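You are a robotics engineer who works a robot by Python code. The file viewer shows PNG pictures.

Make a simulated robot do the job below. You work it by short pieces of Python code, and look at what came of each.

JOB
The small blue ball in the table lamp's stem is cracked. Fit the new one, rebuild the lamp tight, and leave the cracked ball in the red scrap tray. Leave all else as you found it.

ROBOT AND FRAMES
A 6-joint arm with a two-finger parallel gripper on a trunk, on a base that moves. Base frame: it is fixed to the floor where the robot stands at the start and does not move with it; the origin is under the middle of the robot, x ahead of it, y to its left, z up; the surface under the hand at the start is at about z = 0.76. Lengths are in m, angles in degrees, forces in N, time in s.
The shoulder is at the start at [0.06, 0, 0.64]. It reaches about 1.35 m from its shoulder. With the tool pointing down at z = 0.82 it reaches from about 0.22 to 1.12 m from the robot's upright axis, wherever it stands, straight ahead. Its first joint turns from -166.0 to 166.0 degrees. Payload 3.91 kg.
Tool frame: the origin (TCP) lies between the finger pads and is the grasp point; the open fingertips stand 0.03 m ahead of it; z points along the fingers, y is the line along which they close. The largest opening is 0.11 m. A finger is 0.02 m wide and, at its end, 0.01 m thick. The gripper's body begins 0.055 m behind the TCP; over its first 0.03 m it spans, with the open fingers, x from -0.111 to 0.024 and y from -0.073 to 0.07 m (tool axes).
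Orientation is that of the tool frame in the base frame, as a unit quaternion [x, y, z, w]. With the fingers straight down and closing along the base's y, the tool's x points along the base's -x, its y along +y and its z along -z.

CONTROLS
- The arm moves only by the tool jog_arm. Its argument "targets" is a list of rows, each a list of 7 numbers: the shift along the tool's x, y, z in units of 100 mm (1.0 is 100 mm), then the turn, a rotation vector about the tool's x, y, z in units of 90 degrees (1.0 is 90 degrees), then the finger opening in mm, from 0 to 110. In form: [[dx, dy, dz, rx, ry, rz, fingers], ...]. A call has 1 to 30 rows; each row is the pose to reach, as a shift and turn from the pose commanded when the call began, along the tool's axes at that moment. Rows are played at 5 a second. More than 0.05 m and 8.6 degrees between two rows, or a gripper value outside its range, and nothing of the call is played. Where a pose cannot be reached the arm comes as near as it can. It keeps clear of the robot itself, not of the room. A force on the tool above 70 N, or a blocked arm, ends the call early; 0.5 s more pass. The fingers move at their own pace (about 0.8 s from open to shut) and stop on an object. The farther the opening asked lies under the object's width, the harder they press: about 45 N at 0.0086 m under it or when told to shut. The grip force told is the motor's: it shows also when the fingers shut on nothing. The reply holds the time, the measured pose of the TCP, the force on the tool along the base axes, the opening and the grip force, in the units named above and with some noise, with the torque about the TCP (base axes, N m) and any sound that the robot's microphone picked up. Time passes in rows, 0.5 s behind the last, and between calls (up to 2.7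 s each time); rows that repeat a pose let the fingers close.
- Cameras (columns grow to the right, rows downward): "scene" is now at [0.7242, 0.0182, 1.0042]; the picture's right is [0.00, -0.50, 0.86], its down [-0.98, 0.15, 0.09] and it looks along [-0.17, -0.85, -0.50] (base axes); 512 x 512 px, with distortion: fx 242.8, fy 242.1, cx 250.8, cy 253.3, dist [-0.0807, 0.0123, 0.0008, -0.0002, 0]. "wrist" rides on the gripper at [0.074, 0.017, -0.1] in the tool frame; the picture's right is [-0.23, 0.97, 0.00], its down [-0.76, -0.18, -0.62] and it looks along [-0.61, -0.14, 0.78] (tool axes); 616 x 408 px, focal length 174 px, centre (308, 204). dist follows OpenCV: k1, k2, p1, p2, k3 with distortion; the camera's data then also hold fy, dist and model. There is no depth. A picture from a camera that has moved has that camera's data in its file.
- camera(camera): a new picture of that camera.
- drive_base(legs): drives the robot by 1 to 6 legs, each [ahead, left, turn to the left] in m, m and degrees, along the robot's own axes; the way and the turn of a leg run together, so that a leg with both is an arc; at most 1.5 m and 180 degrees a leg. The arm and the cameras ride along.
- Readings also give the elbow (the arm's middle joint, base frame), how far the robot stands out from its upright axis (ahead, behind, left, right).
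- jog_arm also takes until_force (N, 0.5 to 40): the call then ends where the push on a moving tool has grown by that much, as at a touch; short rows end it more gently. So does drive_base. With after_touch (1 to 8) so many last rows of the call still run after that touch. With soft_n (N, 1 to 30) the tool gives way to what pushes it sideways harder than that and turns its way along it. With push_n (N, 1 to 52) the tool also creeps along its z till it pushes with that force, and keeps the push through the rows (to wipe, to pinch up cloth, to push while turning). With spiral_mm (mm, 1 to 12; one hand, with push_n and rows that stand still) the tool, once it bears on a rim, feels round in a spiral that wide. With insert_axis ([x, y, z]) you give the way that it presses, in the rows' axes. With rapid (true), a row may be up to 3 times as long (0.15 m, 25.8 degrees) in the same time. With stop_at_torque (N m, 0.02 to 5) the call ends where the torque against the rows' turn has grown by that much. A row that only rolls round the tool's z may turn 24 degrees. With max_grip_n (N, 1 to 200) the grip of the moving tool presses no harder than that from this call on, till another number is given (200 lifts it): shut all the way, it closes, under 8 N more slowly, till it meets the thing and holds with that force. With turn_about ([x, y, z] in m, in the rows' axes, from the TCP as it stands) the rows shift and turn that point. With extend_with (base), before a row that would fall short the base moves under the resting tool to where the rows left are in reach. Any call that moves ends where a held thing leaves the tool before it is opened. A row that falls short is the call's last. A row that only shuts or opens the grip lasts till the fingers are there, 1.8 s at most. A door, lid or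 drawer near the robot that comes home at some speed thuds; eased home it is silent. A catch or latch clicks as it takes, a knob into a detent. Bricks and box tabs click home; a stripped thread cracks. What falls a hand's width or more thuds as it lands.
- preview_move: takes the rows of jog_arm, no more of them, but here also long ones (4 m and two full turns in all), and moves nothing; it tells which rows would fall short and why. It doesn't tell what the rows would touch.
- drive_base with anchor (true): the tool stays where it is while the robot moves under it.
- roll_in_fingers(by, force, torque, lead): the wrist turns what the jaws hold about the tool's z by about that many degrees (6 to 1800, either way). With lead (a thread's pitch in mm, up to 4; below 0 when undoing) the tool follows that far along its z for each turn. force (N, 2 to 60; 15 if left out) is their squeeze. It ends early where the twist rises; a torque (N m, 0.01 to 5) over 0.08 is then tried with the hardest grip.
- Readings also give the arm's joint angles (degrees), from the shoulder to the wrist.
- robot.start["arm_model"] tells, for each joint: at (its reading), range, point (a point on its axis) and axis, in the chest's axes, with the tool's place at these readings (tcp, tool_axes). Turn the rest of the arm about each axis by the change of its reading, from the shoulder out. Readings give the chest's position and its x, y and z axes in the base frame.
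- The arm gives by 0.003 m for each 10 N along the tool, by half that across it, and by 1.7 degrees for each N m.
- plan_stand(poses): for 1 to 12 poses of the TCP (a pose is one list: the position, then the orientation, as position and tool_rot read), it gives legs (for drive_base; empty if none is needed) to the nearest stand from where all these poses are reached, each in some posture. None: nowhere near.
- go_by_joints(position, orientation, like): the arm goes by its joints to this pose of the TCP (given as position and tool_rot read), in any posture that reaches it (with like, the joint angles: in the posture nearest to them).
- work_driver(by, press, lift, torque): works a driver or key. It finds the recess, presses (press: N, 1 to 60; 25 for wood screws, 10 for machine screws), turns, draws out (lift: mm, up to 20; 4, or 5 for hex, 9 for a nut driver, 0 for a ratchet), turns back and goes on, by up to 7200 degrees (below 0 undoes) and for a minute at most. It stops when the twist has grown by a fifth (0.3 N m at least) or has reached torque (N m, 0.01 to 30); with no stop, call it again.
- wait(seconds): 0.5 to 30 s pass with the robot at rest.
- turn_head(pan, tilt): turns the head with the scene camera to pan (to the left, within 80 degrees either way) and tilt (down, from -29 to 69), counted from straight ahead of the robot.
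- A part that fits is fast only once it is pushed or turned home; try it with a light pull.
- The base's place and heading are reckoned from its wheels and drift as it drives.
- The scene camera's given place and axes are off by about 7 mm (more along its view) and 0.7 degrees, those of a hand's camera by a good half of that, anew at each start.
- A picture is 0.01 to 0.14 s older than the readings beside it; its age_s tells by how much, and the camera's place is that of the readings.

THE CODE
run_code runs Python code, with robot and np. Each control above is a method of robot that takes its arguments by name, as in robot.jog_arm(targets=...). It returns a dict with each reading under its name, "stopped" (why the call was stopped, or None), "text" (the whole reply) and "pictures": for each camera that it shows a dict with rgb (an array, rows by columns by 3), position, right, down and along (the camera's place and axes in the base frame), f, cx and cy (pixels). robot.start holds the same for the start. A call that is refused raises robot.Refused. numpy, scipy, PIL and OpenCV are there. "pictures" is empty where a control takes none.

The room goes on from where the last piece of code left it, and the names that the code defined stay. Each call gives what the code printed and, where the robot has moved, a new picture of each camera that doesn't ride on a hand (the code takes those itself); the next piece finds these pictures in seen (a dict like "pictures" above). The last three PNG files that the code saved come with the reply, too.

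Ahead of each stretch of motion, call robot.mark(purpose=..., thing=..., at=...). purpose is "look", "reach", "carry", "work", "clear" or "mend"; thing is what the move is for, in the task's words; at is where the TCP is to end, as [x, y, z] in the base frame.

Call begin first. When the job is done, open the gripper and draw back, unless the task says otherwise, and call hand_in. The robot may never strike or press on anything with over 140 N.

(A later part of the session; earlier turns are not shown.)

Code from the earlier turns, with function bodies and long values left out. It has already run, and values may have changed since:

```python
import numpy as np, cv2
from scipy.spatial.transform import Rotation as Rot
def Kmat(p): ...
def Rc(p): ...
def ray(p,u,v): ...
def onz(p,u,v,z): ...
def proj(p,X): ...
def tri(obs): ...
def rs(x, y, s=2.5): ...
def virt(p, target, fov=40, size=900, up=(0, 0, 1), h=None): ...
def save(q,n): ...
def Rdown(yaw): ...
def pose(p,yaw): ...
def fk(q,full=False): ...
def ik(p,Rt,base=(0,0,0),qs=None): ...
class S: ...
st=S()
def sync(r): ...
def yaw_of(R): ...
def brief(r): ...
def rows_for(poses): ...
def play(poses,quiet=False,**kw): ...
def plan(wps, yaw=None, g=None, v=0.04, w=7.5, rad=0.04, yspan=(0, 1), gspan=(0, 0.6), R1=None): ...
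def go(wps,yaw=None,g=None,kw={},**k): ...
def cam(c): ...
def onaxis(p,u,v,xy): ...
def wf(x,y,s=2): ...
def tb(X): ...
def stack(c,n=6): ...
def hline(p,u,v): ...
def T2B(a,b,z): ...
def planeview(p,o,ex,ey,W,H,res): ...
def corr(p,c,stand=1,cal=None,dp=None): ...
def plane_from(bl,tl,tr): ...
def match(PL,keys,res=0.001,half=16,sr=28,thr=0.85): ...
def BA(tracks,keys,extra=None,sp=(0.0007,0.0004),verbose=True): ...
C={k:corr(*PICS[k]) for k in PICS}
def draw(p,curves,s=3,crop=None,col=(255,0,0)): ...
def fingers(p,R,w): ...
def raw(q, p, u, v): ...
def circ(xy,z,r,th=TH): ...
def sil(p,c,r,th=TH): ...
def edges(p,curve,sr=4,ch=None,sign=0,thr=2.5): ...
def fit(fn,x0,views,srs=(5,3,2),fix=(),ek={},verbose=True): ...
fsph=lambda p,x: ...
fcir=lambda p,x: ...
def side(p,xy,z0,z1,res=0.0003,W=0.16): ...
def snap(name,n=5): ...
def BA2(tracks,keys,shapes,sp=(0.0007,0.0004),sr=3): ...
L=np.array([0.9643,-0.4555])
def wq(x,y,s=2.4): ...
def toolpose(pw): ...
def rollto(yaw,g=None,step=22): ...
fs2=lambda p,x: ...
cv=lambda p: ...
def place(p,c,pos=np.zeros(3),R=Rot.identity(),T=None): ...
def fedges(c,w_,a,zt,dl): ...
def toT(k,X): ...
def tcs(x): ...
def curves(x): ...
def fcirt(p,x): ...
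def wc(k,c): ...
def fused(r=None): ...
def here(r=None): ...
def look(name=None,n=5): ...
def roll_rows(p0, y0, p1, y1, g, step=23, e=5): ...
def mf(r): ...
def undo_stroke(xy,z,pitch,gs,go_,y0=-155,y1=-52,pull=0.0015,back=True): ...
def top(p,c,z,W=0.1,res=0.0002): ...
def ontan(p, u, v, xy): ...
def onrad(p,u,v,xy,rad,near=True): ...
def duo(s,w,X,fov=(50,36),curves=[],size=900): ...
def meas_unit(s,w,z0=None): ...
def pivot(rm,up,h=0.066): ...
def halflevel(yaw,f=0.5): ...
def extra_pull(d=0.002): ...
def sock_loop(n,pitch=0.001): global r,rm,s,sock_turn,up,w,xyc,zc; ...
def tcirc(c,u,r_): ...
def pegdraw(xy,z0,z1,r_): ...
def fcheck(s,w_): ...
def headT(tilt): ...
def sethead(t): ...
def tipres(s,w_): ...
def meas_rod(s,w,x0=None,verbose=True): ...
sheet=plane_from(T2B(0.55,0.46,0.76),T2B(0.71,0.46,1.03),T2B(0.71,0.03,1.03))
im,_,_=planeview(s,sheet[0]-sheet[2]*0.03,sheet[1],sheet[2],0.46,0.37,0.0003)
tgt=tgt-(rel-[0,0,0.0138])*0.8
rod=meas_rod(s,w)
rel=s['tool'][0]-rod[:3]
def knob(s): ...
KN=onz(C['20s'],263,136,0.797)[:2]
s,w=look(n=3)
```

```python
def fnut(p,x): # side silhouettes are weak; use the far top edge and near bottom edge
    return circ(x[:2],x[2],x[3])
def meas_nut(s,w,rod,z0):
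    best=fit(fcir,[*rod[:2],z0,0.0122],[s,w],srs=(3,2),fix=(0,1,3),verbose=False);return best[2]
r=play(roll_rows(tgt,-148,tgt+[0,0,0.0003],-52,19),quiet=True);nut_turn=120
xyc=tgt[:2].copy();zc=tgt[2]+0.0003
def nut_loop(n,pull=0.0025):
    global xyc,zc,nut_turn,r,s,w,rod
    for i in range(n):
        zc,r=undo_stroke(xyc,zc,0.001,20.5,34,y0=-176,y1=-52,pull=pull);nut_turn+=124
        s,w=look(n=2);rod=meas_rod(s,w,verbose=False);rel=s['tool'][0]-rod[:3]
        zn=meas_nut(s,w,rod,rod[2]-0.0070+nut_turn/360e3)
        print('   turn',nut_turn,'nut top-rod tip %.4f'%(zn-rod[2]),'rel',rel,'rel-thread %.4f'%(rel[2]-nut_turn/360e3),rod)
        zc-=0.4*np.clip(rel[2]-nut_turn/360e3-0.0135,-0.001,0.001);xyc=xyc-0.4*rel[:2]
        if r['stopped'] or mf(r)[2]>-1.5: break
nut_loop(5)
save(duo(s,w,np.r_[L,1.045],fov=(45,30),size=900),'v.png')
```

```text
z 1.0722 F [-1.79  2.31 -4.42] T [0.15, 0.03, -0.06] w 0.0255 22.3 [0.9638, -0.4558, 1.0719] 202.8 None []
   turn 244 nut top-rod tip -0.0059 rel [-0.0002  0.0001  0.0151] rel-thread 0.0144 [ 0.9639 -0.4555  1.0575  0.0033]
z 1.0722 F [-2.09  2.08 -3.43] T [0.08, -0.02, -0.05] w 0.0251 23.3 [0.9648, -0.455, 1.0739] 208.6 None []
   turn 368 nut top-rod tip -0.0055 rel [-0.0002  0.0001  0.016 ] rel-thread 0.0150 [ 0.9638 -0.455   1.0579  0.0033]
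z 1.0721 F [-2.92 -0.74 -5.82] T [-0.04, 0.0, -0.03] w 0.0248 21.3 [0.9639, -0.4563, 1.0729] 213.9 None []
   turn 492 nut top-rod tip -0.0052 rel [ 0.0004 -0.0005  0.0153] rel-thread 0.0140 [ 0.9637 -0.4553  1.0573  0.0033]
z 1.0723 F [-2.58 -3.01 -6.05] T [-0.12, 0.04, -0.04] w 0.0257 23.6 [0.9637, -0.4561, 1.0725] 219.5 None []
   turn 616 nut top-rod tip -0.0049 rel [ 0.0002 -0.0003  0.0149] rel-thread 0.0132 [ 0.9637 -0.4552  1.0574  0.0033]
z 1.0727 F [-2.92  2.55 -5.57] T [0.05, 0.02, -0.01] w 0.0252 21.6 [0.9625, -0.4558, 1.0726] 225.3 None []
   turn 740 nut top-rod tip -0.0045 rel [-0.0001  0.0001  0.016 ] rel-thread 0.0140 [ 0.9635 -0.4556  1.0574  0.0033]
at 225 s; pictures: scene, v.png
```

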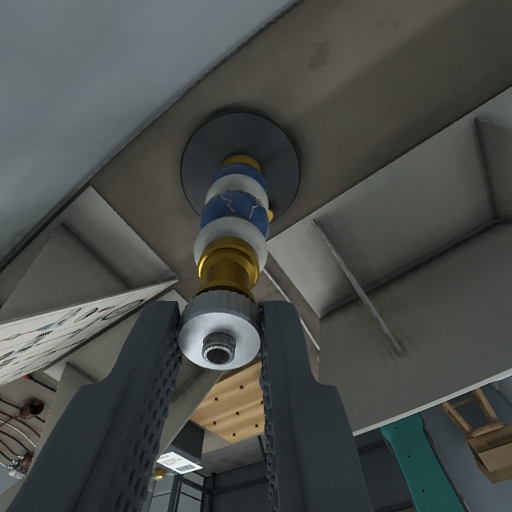

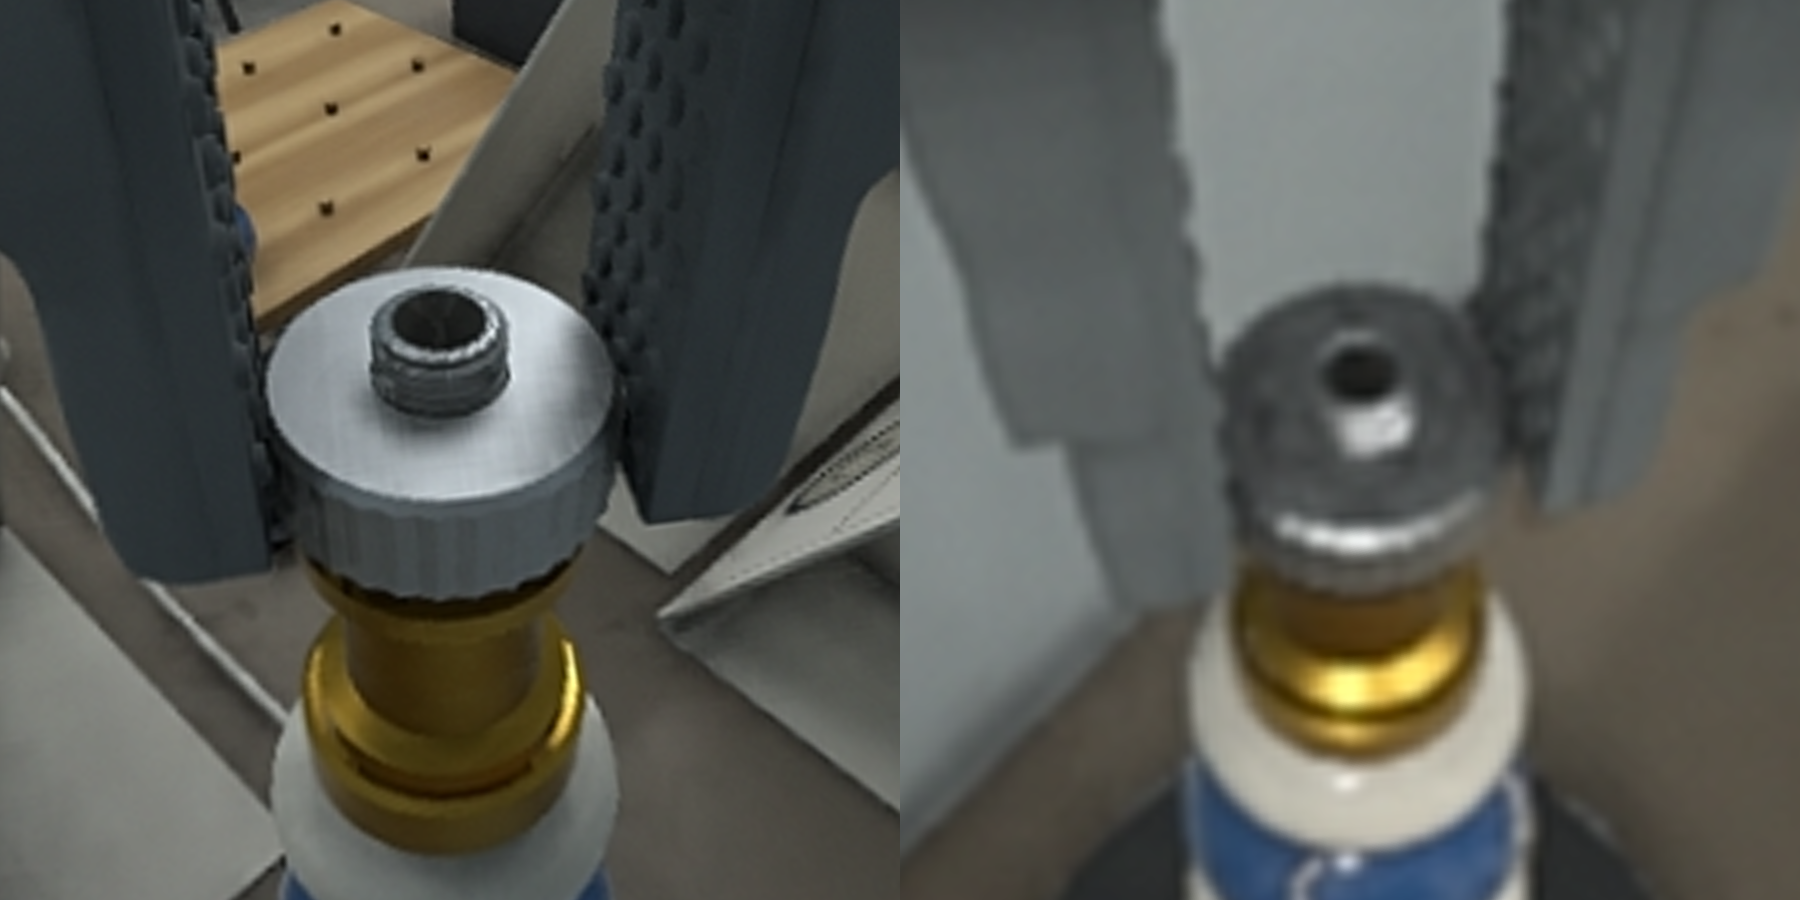

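```python
def quick_stroke(xy,z,ya,yb,gs,go_,**kw):
    # open, swing to ya, shut, roll to yb
    p0=np.r_[xy,z];y=yaw_of(st.R);rows=[]
    if st.g<go_-1: rows.append((st.p,st.R,go_))
    sg=np.sign(ya-y);e=ya-sg*7;n=int(np.ceil(abs(e-y)/23.5))
    rows+=[(st.p,Rot.from_euler('z',(e-y)*(i+1)/n,degrees=True)*st.R,go_) for i in range(n)]+[(p0,Rdown(ya),go_),(p0,Rdown(ya),gs)]
    n=int(np.ceil(abs(yb-ya)/22));rows+=[(p0,Rdown(ya+(yb-ya)*(i+1)/n),gs) for i in range(n)]
    return play(rows,quiet=True,**kw)
def nut_run(n,zstop):
    global xyc,zc,nut_turn,r,s,w,rod,zn
    for i in range(n):
        zc+=0.000344;r=quick_stroke(xyc,zc,-176,-52,20.5,34);nut_turn+=124
        s,w=look(n=2);rod=meas_rod(s,w,verbose=False);rel=s['tool'][0]-rod[:3]
        exp=-0.00655+nut_turn/360e3;zn=meas_nut(s,w,rod,rod[2]+exp)-rod[2]
        print(r['t'],'turn',nut_turn,'nut %.4f exp %.4f'%(zn,exp),'rel',rel[:2],'%.4f'%(rel[2]-zn),'F',r['force'],r['wrist_torque'][2],r['gripper_width'],r['stopped'])
        zc-=0.4*np.clip(rel[2]-exp-0.0200,-0.001,0.001);xyc=xyc-0.4*np.clip(rel[:2],-.001,.001)
        if r['stopped'] or abs(zn-exp)>0.0005 or exp>zstop: break
nut_run(12,-0.0005)
save(duo(s,w,np.r_[L,1.045],fov=(45,30),size=900),'v.png')
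```

```text
230.5 turn 864 nut -0.0042 exp -0.0042 rel [-0.     -0.0003] 0.0201 F [1.5, -1.9, 1.6] -0.06 0.0253 None
234.6 turn 988 nut -0.0038 exp -0.0038 rel [-0.0002  0.0002] 0.0207 F [0.1, -2.3, 1.0] -0.03 0.0248 None
239.5 turn 1112 nut -0.0034 exp -0.0035 rel [-0.0001 -0.    ] 0.0200 F [0.4, -2.2, -0.1] 0.01 0.0253 None
243.8 turn 1236 nut -0.0031 exp -0.0031 rel [-0.0003  0.0001] 0.0199 F [1.1, -4.0, 1.2] -0.01 0.0253 None
248.1 turn 1360 nut -0.0028 exp -0.0028 rel [-0.0004  0.0002] 0.0208 F [2.6, -3.7, 0.9] -0.01 0.0252 None
253.7 turn 1484 nut -0.0024 exp -0.0024 rel [-0.0001  0.0006] 0.0208 F [-0.2, -0.1, 2.2] -0.01 0.0251 None
258.0 turn 1608 nut -0.0023 exp -0.0021 rel [-0.0001  0.0003] 0.0190 F [1.8, -3.2, 2.1] 0.0 0.0254 None
263.2 turn 1732 nut -0.0024 exp -0.0017 rel [0.0001 0.0003] 0.0199 F [-0.2, -1.2, 1.4] 0.03 0.0255 None
at 263 s; pictures: scene, v.png
```

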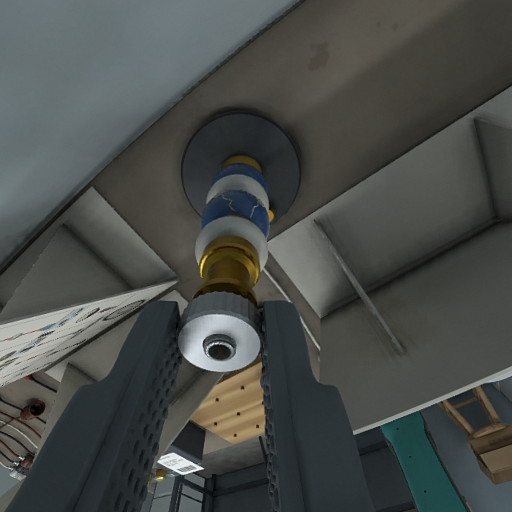

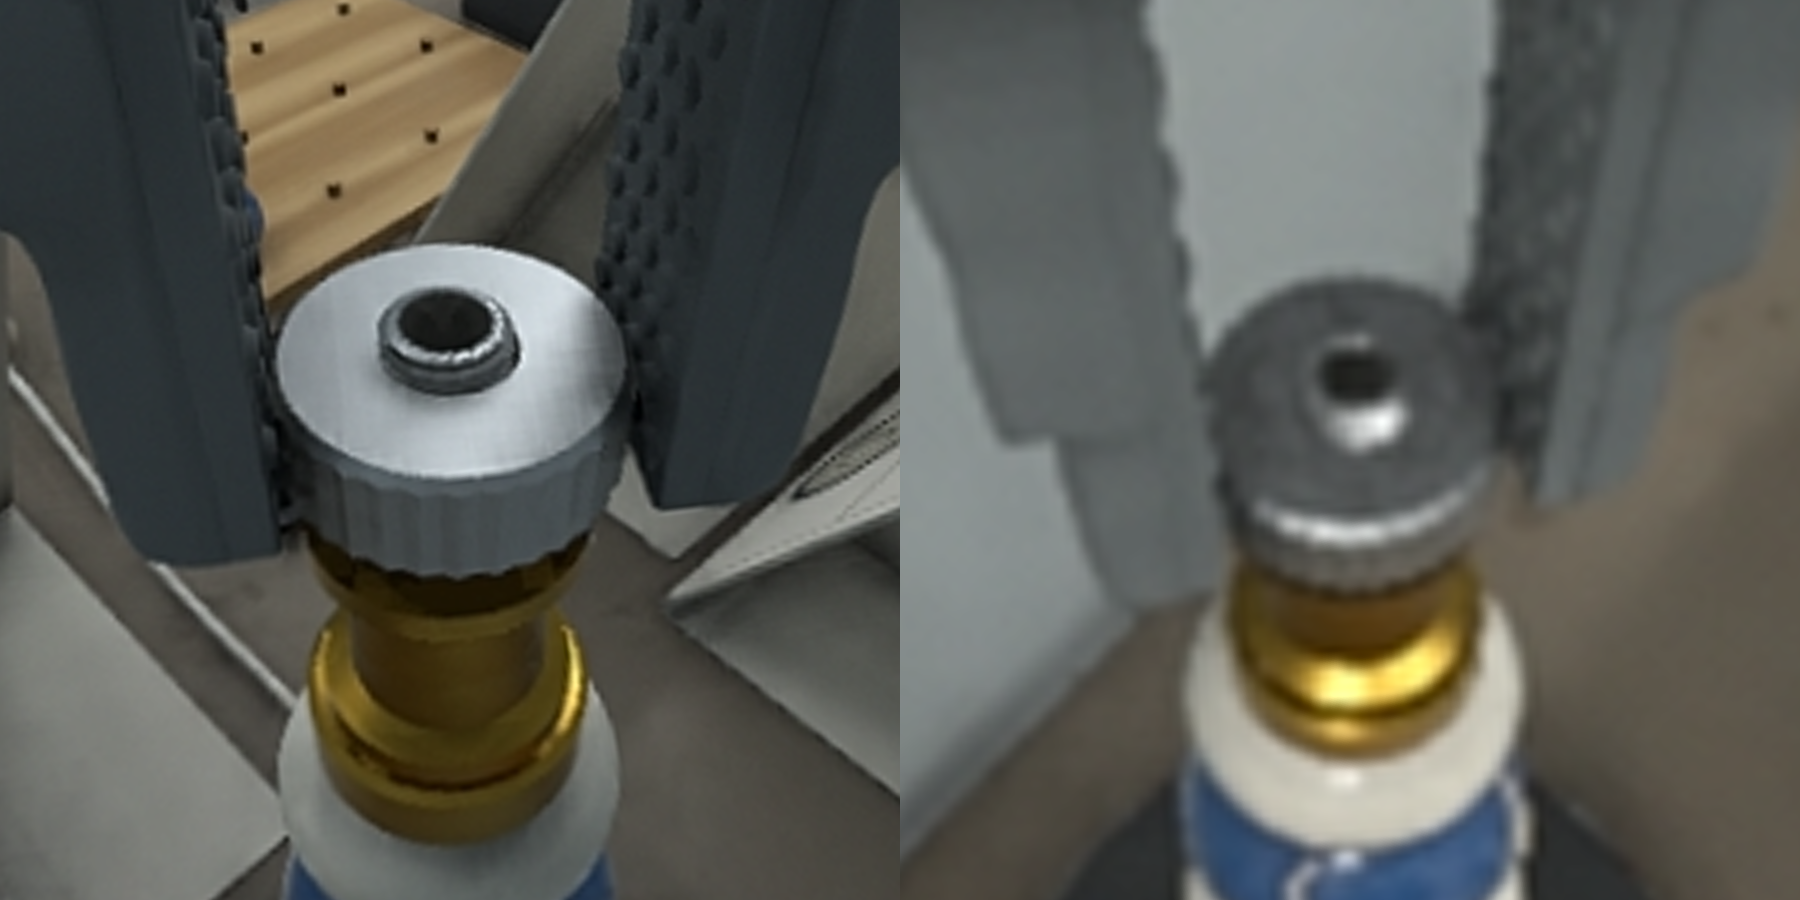

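```python
uv4={(0,0):(86.5,231.5),(0,1):(121,228.5),(0,2):(156,225.5),(1,0):(99.5,263.5),(1,1):(131.5,261.5),(1,2):(165,259),(1,3):(199,257),(2,0):(111,291.5),(2,1):(141.5,289.5),(2,2):(173,287.5),(2,3):(205.5,285.5)}
A_=np.array([[1,i,j] for i,j in uv4]);Y_=np.array([onz(C['4s'],*uv,0.7765)[:2] for uv in uv4.values()])
G_=np.linalg.lstsq(A_,Y_,rcond=None)[0];print(G_,np.abs(A_@G_-Y_).max(),np.linalg.norm(G_[1:],axis=1))
def pegxy(i,j): return np.array([1,i,j])@G_
nb=fit(fsph,[*pegxy(0,3),0.793,0.022],[C[k] for k in('0s','1s','2s','4s','0w','3w')],srs=(4,2));print(pegxy(0,3))
save(np.vstack([np.hstack([draw(virt(C[k],np.r_[pegxy(*ij),0.776],8,360),pegdraw(pegxy(*ij),0.7725,0.7805,0.0039),1) for k in('0s','1s','0w','4s')]) for ij in((0,2),(1,3),(1,2))]),'v.png')
robot.mark(purpose='carry',thing='knurled nut',at=[*pegxy(1,3),0.803])
p0=st.p.copy()
r=play([(p0+[0,0,dz],st.R,20.5) for dz in np.arange(0.003,0.0241,0.003)],until_force=5)
s,w=look('22');rod=meas_rod(s,w)
save(duo(s,w,np.r_[L,1.06],fov=(45,30),size=900),'v2.png')
```

```text
[[ 0.7266  0.0492]
 [-0.0747  0.0184]
 [-0.0183 -0.0734]] 0.0013350791126955364 [0.0769 0.0757]
[ 0.6718 -0.17    0.7933  0.0221] n [73, 73, 73, 73, 73, 73] med px 0.27
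[ 0.6717 -0.171 ]
t 265.3 p [0.9647, -0.4558, 1.0968] yaw -52.0 z [ 0.001 -0.003 -1.   ] F [1.0, 0.4, -0.4] T [-0.01, -0.04, -0.01] w 0.0255 23.6 q [-0.2, 20.7, 0.0, 60.6, -0.1, 98.4, 34.0] stop None ["joints allow a turn about the tool's z of: [130.0, -200.0]"]
[ 0.9654 -0.4564  1.0594  0.0042] n [55, 56] med px 0.61
at 265 s; pictures: scene, v.png, v2.png
```

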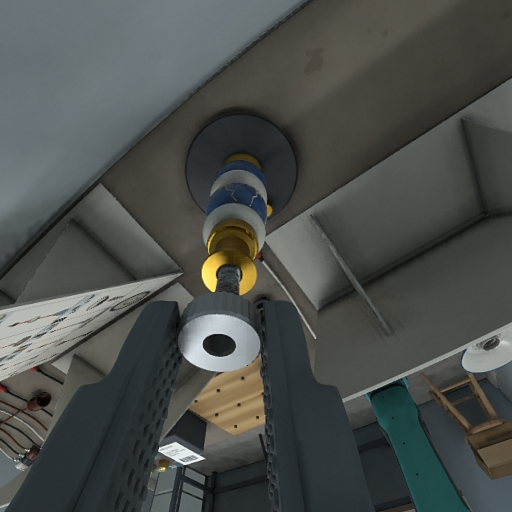

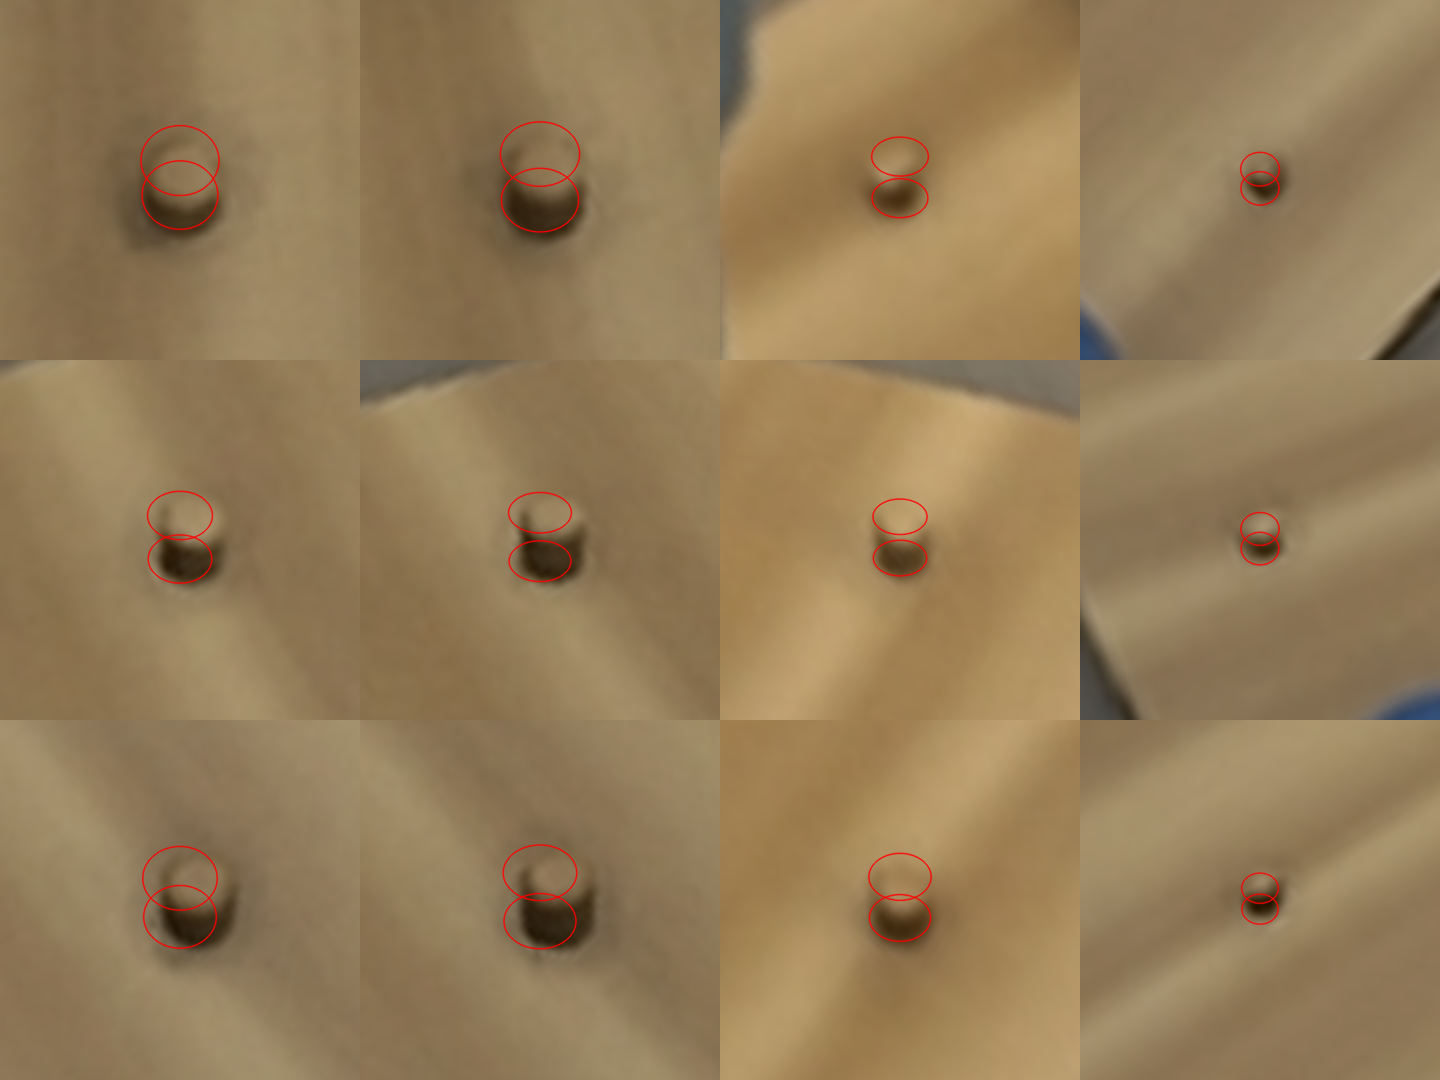

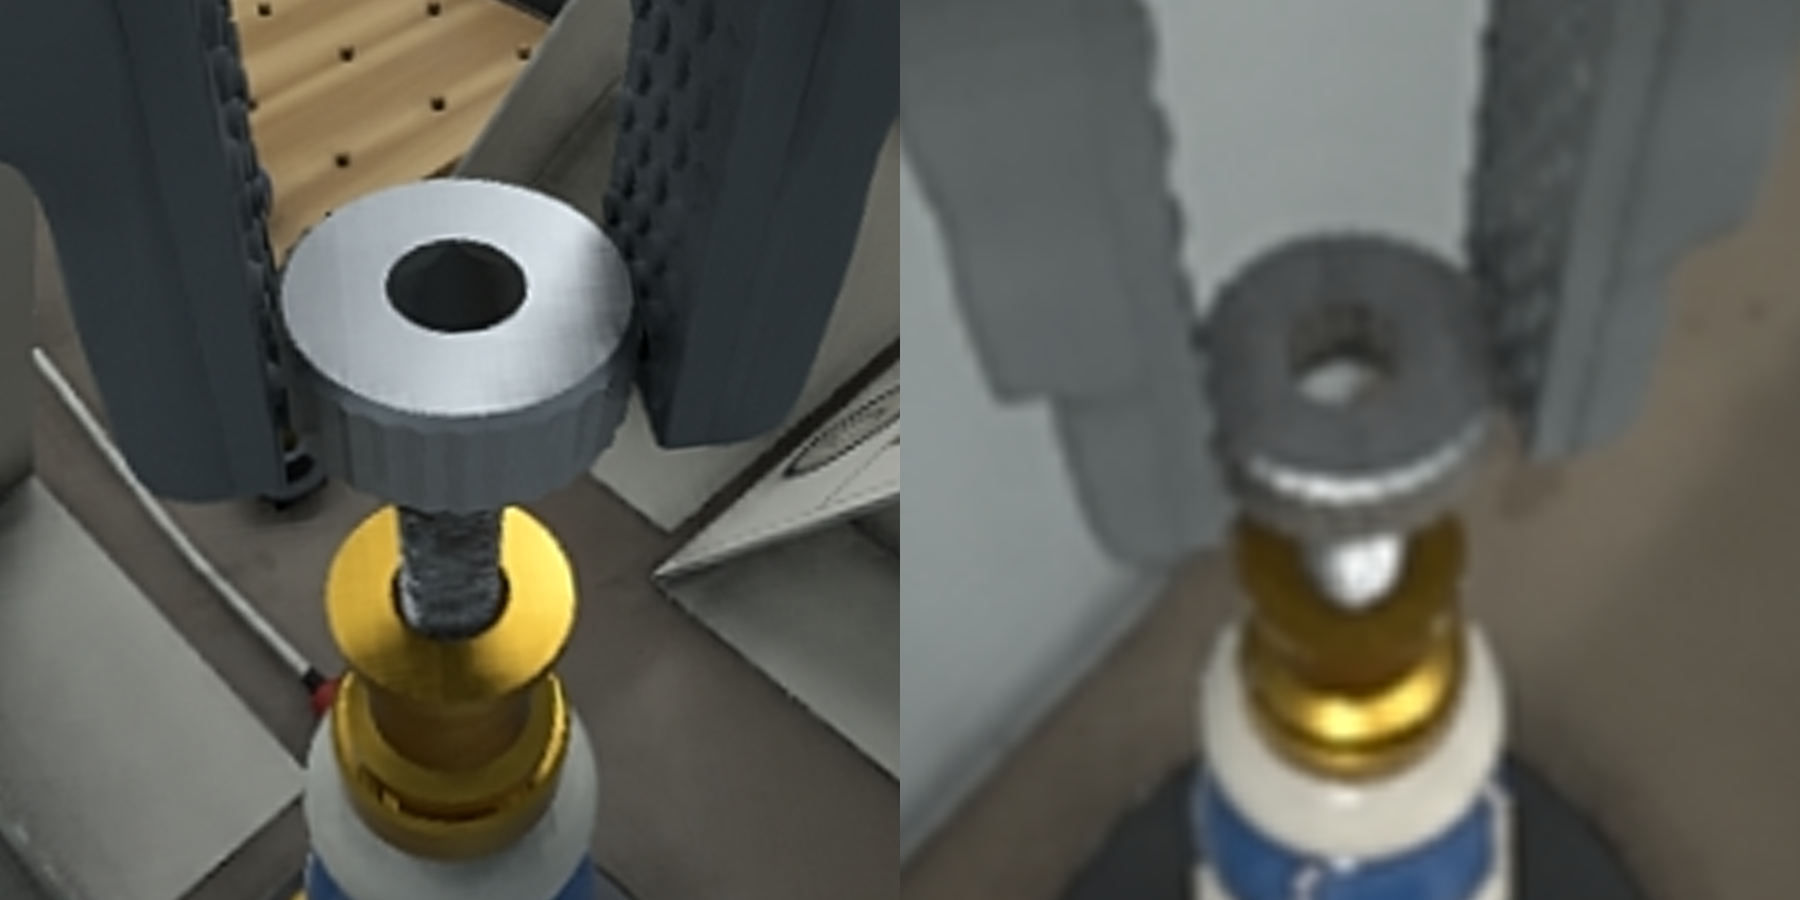

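```python
def farc(p,x,half=75,n=21): # near half of a horizontal circle
    a=np.arctan2(*(p['position'][:2]-x[:2])[::-1]);return circ(x[:2],x[2],x[3],a+np.radians(np.linspace(-half,half,n)))
def fpeg(p,x):
    c=farc(p,x,88,19);up_=np.array([0,0,1.])
    return np.vstack([c[0]+up_*np.array([.005,.0035,.002])[:,None],c,c[-1]+up_*np.array([.002,.0035,.005])[:,None]])
ekl=dict(ch=np.array([1,1,1.])/1.7,sign=1,thr=1.5)
def meas_peg(s,w,xy,verbose=True):
    best=None
    x=fit(fpeg,[*xy,0.7725,0.0039],[s,w],srs=(7,4,2),fix=(2,3),ek=ekl,verbose=False)
    return fit(fpeg,x,[s,w],srs=(2,2),fix=(3,),ek=ekl,verbose=verbose)
def hole(s,w,c,r_,fix=(3,),verbose=True,srs=(4,2.5,2),views=None):
    return fit(fcir,[*c,r_],views or [s,w],srs=srs,fix=fix,ek=ekl,verbose=verbose)
def inT(s,X): return s['tool'][1].inv().apply(np.array(X)-s['tool'][0])
def toW(s,X): return s['tool'][0]+s['tool'][1].apply(X)
h=hole(s,w,toW(s,[0,0,0.020]),0.005,fix=());print(inT(s,h[:3]))
h=hole(s,w,toW(s,[0,0,0.020]),0.005,views=[s]);print(inT(s,h[:3]))
NUT_T=inT(s,h[:3])
def to_board(xy,z,yaw,z0=1.10):
    return plan([np.r_[st.p[:2],max(z0,st.p[2]+0.004)],T2B(0.40,-0.06,1.10),np.r_[xy,0.93],np.r_[xy,z]],yaw=yaw,v=0.04,rad=[0.02,0.1,0.06])
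here();P_NUT=pegxy(2,3)
pl=plan([T2B(0.40,-0.06,1.11),np.r_[P_NUT,0.93],np.r_[P_NUT,0.838]],yaw=-90,v=0.04,rad=[0.1,0.06])
t=robot.preview_move(targets=rows_for(pl))['text'];print(len(pl),t);assert t.startswith('every')
r=play(pl)
s,w=look('23');pg=meas_peg(s,w,P_NUT);print(s['tool'][0],P_NUT)
save(np.hstack([draw(virt(p,np.r_[P_NUT,0.79],f,900),[fpeg(p,pg),circ(toW(s,NUT_T)[:2],toW(s,NUT_T)[2],0.005)],1) for p,f in((s,40),(w,26))]),'v.png')
```

```text
[ 0.9645 -0.455   1.0777  0.0049] n [73, 65] med px 0.02
[-0.0003  0.      0.0198]
[ 0.9641 -0.4543  1.077   0.005 ] n [73] med px 0.02
[0.0004 0.0001 0.0205]
19 every row is in reach
t 269.7 p [0.5221, -0.1348, 0.839] yaw -90.0 z [ 0.  0. -1.] F [-0.9, -0.2, -0.2] T [0.0, 0.01, -0.01] w 0.0255 23.8 q [-31.7, -24.9, 0.0, 135.8, 0.1, 69.0, 103.5] stop None ["joints allow a turn about the tool's z of: [60.0, -270.0]"]
[ 0.5203 -0.1335  0.7725  0.0039] n [25, 25] med px 0.03
[ 0.5227 -0.1347  0.8391] [ 0.5224 -0.1343]
at 270 s; pictures: scene, v.png
```

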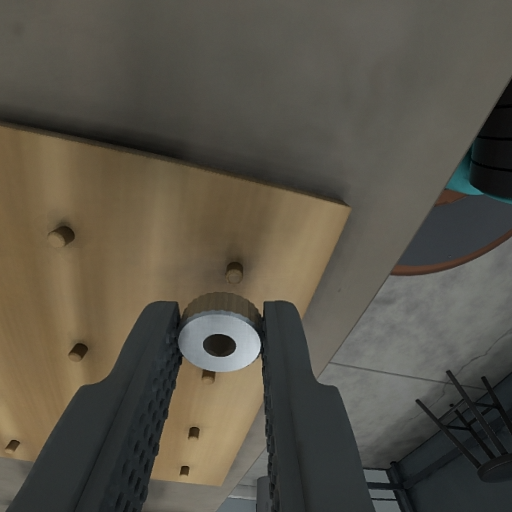

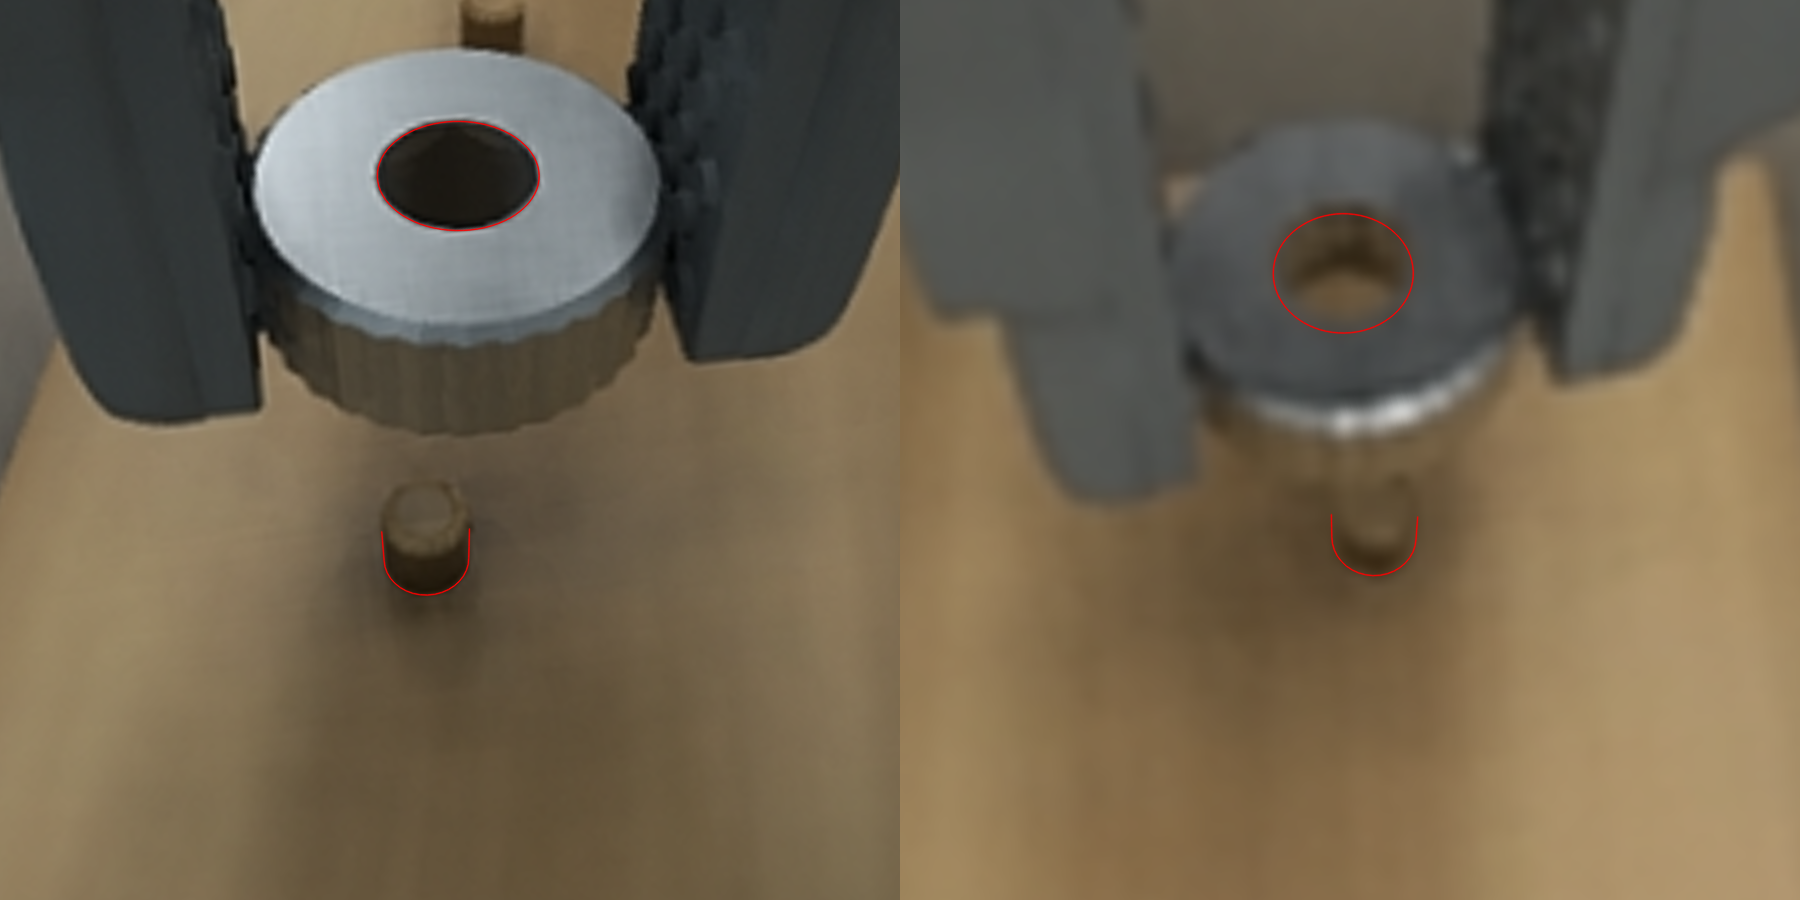

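```python
PARK={}
def lower(xy,zs,force=3,g=None,R=None):
    R=R or st.R;g=st.g if g is None else g
    return play([(np.r_[xy,z],R,g) for z in zs],until_force=force)
def set_down(s,pg,partT,bottom,name):
    # partT: the part's axis in the tool frame; bottom: its underside's depth along the tool
    st.p,st.R=s['tool'][0].copy(),s['tool'][1]
    ax_=toW(s,[partT[0],partT[1],bottom]);xy=st.p[:2]+pg[:2]-ax_[:2];zc_=pg[2]+bottom
    z0=st.p[2];zs=list(np.arange(z0-0.005,zc_+0.011,-0.005))+list(np.arange(zc_+0.009,zc_-0.0045,-0.003))
    r=lower(xy,zs);dz=r['position'][2]-zc_;print('landed %.4f from the expected height'%dz)
    PARK[name]=(pg.copy(),np.array(r['position']),yaw_of(st.R));return r,dz
r,dz=set_down(s,pg,[-0.0003,0,0],0.030,'nut')
s,w=look('24');save(duo(s,w,np.r_[P_NUT,0.78],fov=(45,30),size=700),'v.png')
```

```text
t 272.0 p [0.5217, -0.1316, 0.8095] yaw -90.0 z [ 0.  0. -1.] F [-0.9, 0.2, -0.5] T [-0.01, -0.03, 0.03] w 0.0255 23.5 q [-32.3, -23.9, 0.0, 138.5, 0.0, 65.4, 104.2] stop stopped in row 9: the force on the tool changed by as much as was asked; the commanded pose now lies on the row's line, as far along as the tool got ["joints allow a turn about the tool's z of: [60.0, -270.0]", "stopped in row 9: the force on the tool changed by as much as was asked; the commanded pose now lies on the row's line, as far along as the tool got"]
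landed 0.0070 from the expected height
at 272 s; pictures: scene, v.png
```

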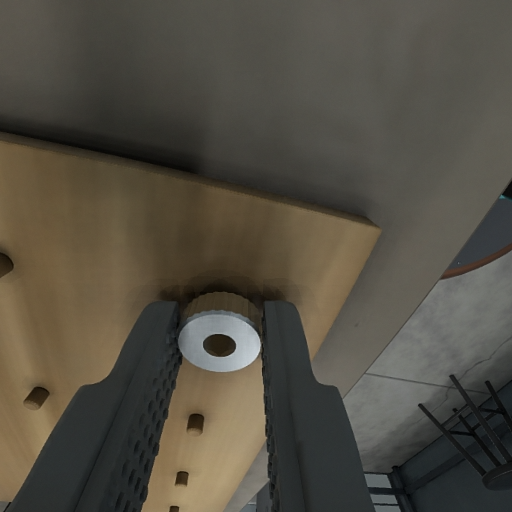

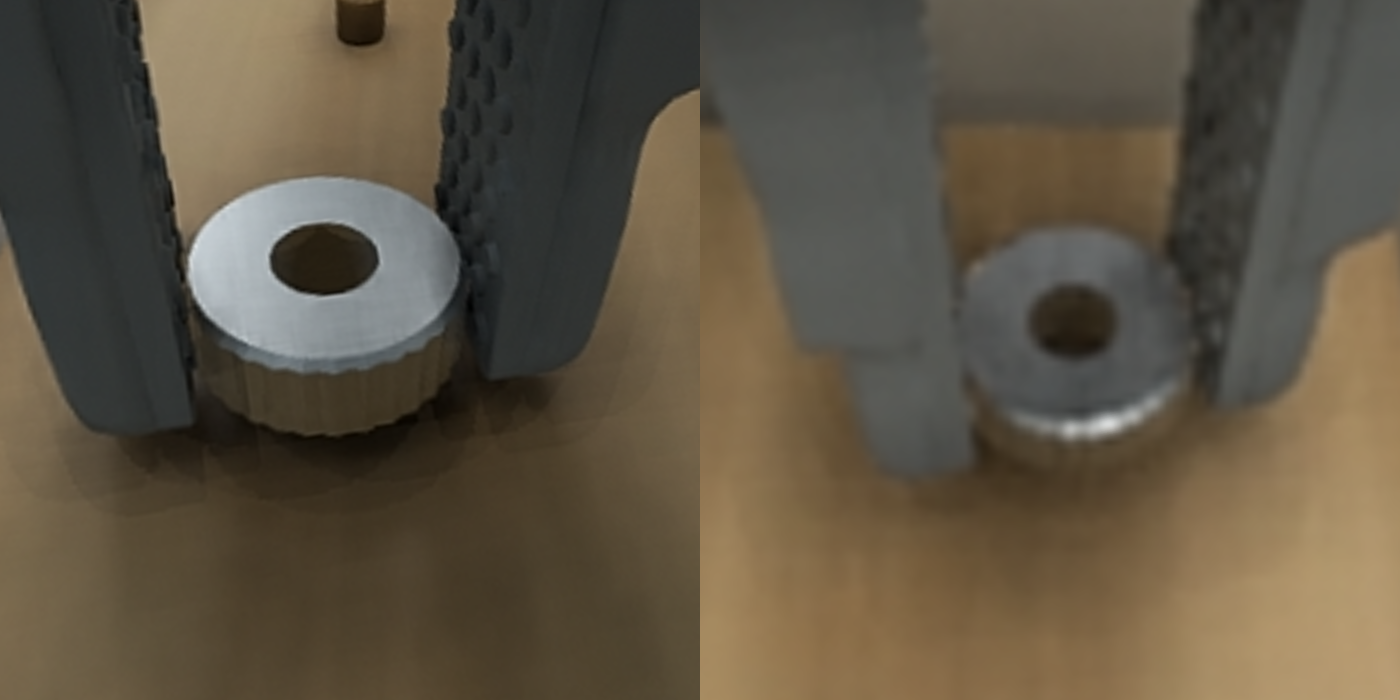

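```python
PEGS={}
for k in('23','24'):
    s_,w_=C[k+'s'],C[k+'w']
    for ij in((2,3),(2,2),(1,3),(1,2),(0,2),(0,1),(1,1),(2,1)):
        X0=np.r_[pegxy(*ij),0.7725];uv=proj(s_,X0)[0]
        if not(8<uv[0]<504 and 8<uv[1]<504): continue
        x=fit(fpeg,[*X0,0.0039],[s_],srs=(7,4,2,2),fix=(2,3),ek=ekl,verbose=False)
        e=edges(s_,fpeg(s_,x),2,**ekl);res=np.abs(((proj(s_,fpeg(s_,x))-e[0])*e[1]).sum(1))[e[2]]
        print(k,ij,uv.round(),x[:2],(x[:2]-X0[:2])*1000,len(res),np.round(np.mean(res),2) if len(res) else None)
print(s['tool'][0],toW(s,[-0.0003,0,0.03]),pg)
```

```text
23 (2, 3) [230. 267.] [ 0.5203 -0.1335] [-2.0807  0.7963] 25 0.1
23 (2, 2) [205. 369.] [ 0.5391 -0.0564] [-1.5497  4.4987] 25 0.48
23 (1, 3) [ 63. 232.] [ 0.596  -0.1521] [-1.0162  0.5594] 25 0.07
23 (1, 2) [ 79. 346.] [ 0.6142 -0.0784] [-1.1665  0.8516] 25 0.02
23 (1, 1) [ 91. 413.] [ 0.6336 -0.0059] [0. 0.] 0 None
23 (2, 1) [191. 428.] [0.5566 0.0138] [-2.3539  1.3178] 25 0.1
24 (2, 3) [218. 302.] [ 0.5212 -0.1379] [-1.174  -3.5359] 21 0.66
24 (2, 2) [192. 414.] [ 0.5389 -0.0577] [-1.7474  3.2238] 25 0.07
24 (1, 2) [ 39. 387.] [ 0.6152 -0.0765] [-0.0885  2.7938] 25 0.07
24 (1, 1) [ 62. 454.] [ 0.6336 -0.0059] [0. 0.] 0 None
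24 (2, 1) [179. 471.] [0.5572 0.0164] [-1.7499  3.8889] 25 0.07
[ 0.5205 -0.1313  0.8096] [ 0.5205 -0.1316  0.7796] [ 0.5203 -0.1335  0.7725  0.0039]
at 272 s; pictures: none, as the robot has not moved
```

```python
st.p,st.R=s['tool'][0].copy(),s['tool'][1]
xy=st.p[:2]+[-0.0003,-0.0017]
r=lower(xy,[0.8097,0.808,0.806,0.804,0.802,0.800,0.798],force=4)
print(fused()[0])
```

```text
t 273.9 p [0.5205, -0.1334, 0.803] yaw -90.0 z [ 0.  0. -1.] F [0.2, 0.0, 0.1] T [0.01, -0.03, 0.02] w 0.0255 23.7 q [-31.9, -23.7, 0.0, 139.1, 0.1, 64.5, 103.7] stop stopped in row 7: the force on the tool changed by as much as was asked; the commanded pose now lies on the row's line, as far along as the tool got ["joints allow a turn about the tool's z of: [60.0, -270.0]", "stopped in row 7: the force on the tool changed by as much as was asked; the commanded pose now lies on the row's line, as far along as the tool got"]
[ 0.5207 -0.1335  0.8027]
at 274 s; pictures: scene
```

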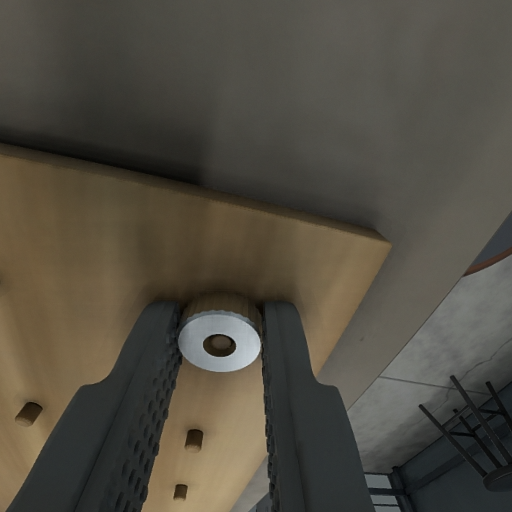

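```python
PARK['nut']=(pg.copy(),fused()[0],-90)
P23=np.array([0.5203,-0.1335]);ROW=np.array([0.0757,-0.0184]);COL=np.array([0.0182,0.0738])
def pegxy(i,j): return P23+(2-i)*ROW+(3-j)*COL
L=np.array([0.9639,-0.4551]);RODZ=1.0575
def to_lamp(z,g,yaw=-100,first=None,zt=1.115):
    pre=[] if first is None else [(st.p.copy(),st.R,first)]
    if first is not None: st.g=first
    pl=plan([np.r_[st.p[:2],0.93],T2B(0.38,-0.05,zt),np.r_[L,zt+0.005],np.r_[L,z]],yaw=yaw,g=g,v=0.042,rad=[0.06,0.1,0.03],gspan=(0.2,0.6))
    # ease the last part of the descent
    pl=pre+pl
    t=robot.preview_move(targets=rows_for(pl))['text'];assert t.startswith('every') and len(pl)<=30,(t,len(pl))
    return play(pl)
here();robot.mark(purpose='clear',thing='knurled nut',at=[*st.p[:2],0.86])
r=play([(st.p.copy(),st.R,36)],quiet=True)
robot.mark(purpose='reach',thing='brass neck',at=[*L,1.046])
r=to_lamp(1.047,38)
s,w=look('25');rod=meas_rod(s,w,np.r_[L,RODZ,0.0032]);print(s['tool'][0]-rod[:3])
save(duo(s,w,np.r_[L,1.03],fov=(60,36),size=900),'v.png')
```

```text
t 279.1 p [0.9617, -0.4548, 1.046] yaw -99.8 z [ 0.  0. -1.] F [0.6, 0.7, 0.9] T [-0.01, 0.03, -0.02] w 0.0373 0.1 q [0.0, 19.5, 0.0, 67.8, 0.1, 92.5, 81.8] stop None ["joints allow a turn about the tool's z of: [90.0, -250.0]"]
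[ 0.9637 -0.4553  1.0574  0.0032] n [73, 73] med px 0.21
[-0.0015  0.     -0.0115]
at 279 s; pictures: scene, v.png
```

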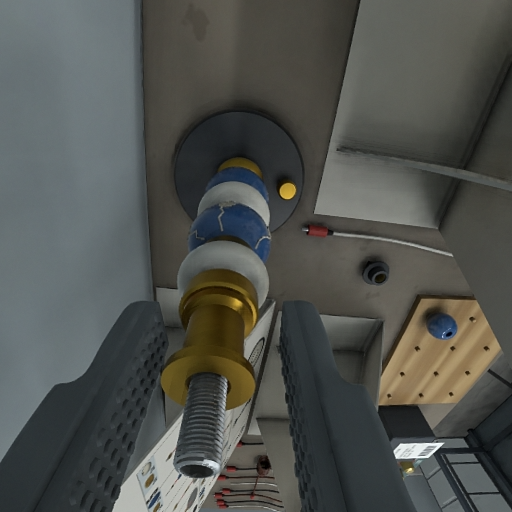

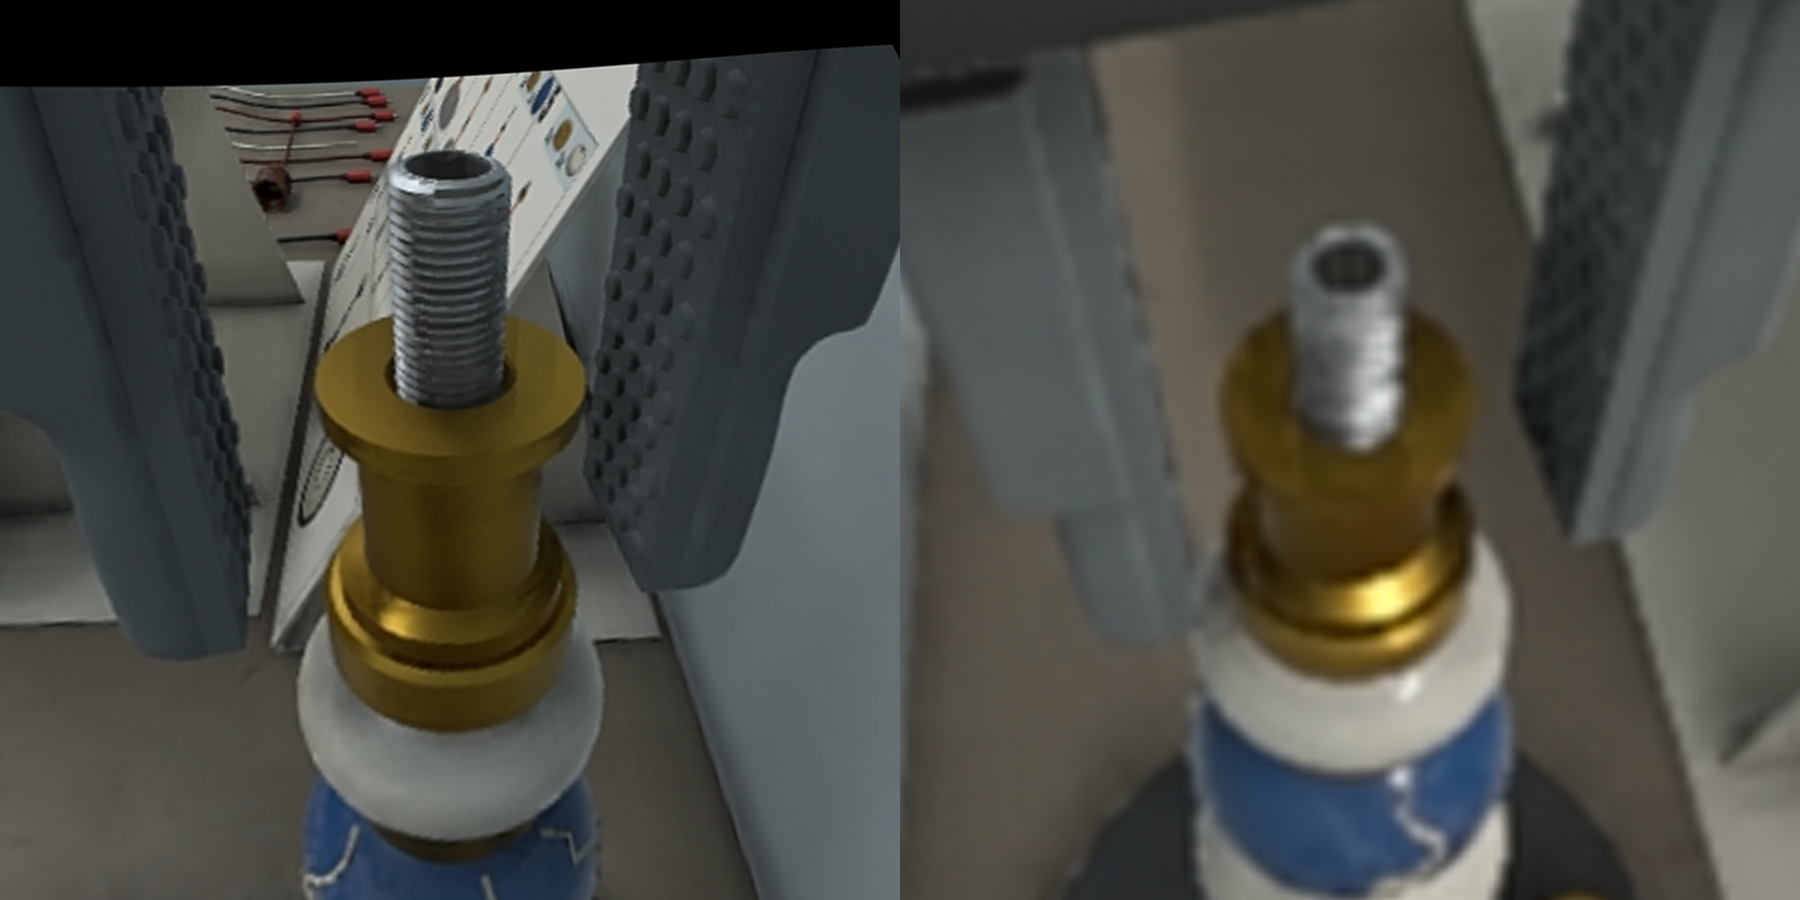

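```python
qa=virt(s,np.r_[L,1.03],60,900)
nk=fit(fcir,[*rod[:2],1.040,0.012],[s,w],srs=(3,2))
bore=hole(s,w,nk[:3],0.0057,fix=(0,1,2),views=[s],srs=(2,2))
print('neck top flange under',onrad(qa,450,484,rod[:2],0.012),'bottom flange',onrad(qa,450,642,rod[:2],0.012),onrad(qa,450,668,rod[:2],0.012),'spacer',onrad(qa,450,688,rod[:2],0.0135),onrad(qa,450,731,rod[:2],0.0135),ontan(qa,326,600,rod[:2]),ontan(qa,578,600,rod[:2]),ontan(qa,390,220,rod[:2]),ontan(qa,511,220,rod[:2]))
st.p,st.R=s['tool'][0].copy(),s['tool'][1]
tgt=np.r_[rod[:2],rod[2]-0.0133]
r=play([(tgt,st.R,32),(tgt,st.R,32),(tgt,st.R,18),(tgt,st.R,18)]);print(mf(r))
s,w=look('26');rod=meas_rod(s,w,np.r_[L,RODZ,0.0032]);print(s['tool'][0]-rod[:3])
save(duo(s,w,np.r_[L,1.03],fov=(60,36),size=800),'v.png')
```

```text
[ 0.9639 -0.4553  1.0391  0.012 ] n [72, 70] med px 0.22
[ 0.9639 -0.4553  1.0391  0.0059] n [71] med px 0.25
neck top flange under 1.0362 bottom flange 1.0162 1.0121 spacer 1.0109 1.0033 (np.float64(1.0119), np.float64(-0.0136)) (np.float64(1.0123), np.float64(0.0144)) (np.float64(1.0533), np.float64(-0.0045)) (np.float64(1.0533), np.float64(0.0049))
t 280.2 p [0.9652, -0.4565, 1.043] yaw -99.8 z [-0.001  0.002 -1.   ] F [0.3, 0.3, 0.1] T [0.01, -0.01, -0.01] w 0.023 26.7 q [0.0, 19.7, 0.0, 67.8, 0.1, 92.4, 81.8] stop None ['mean force: [0.0, -0.12, 0.53]', "joints allow a turn about the tool's z of: [90.0, -250.0]"]
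[ 0.   -0.12  0.53]
[ 0.9645 -0.4551  1.0577  0.0032] n [73, 73] med px 0.22
[ 0.0004 -0.0005 -0.014 ]
at 280 s; pictures: scene, v.png
```

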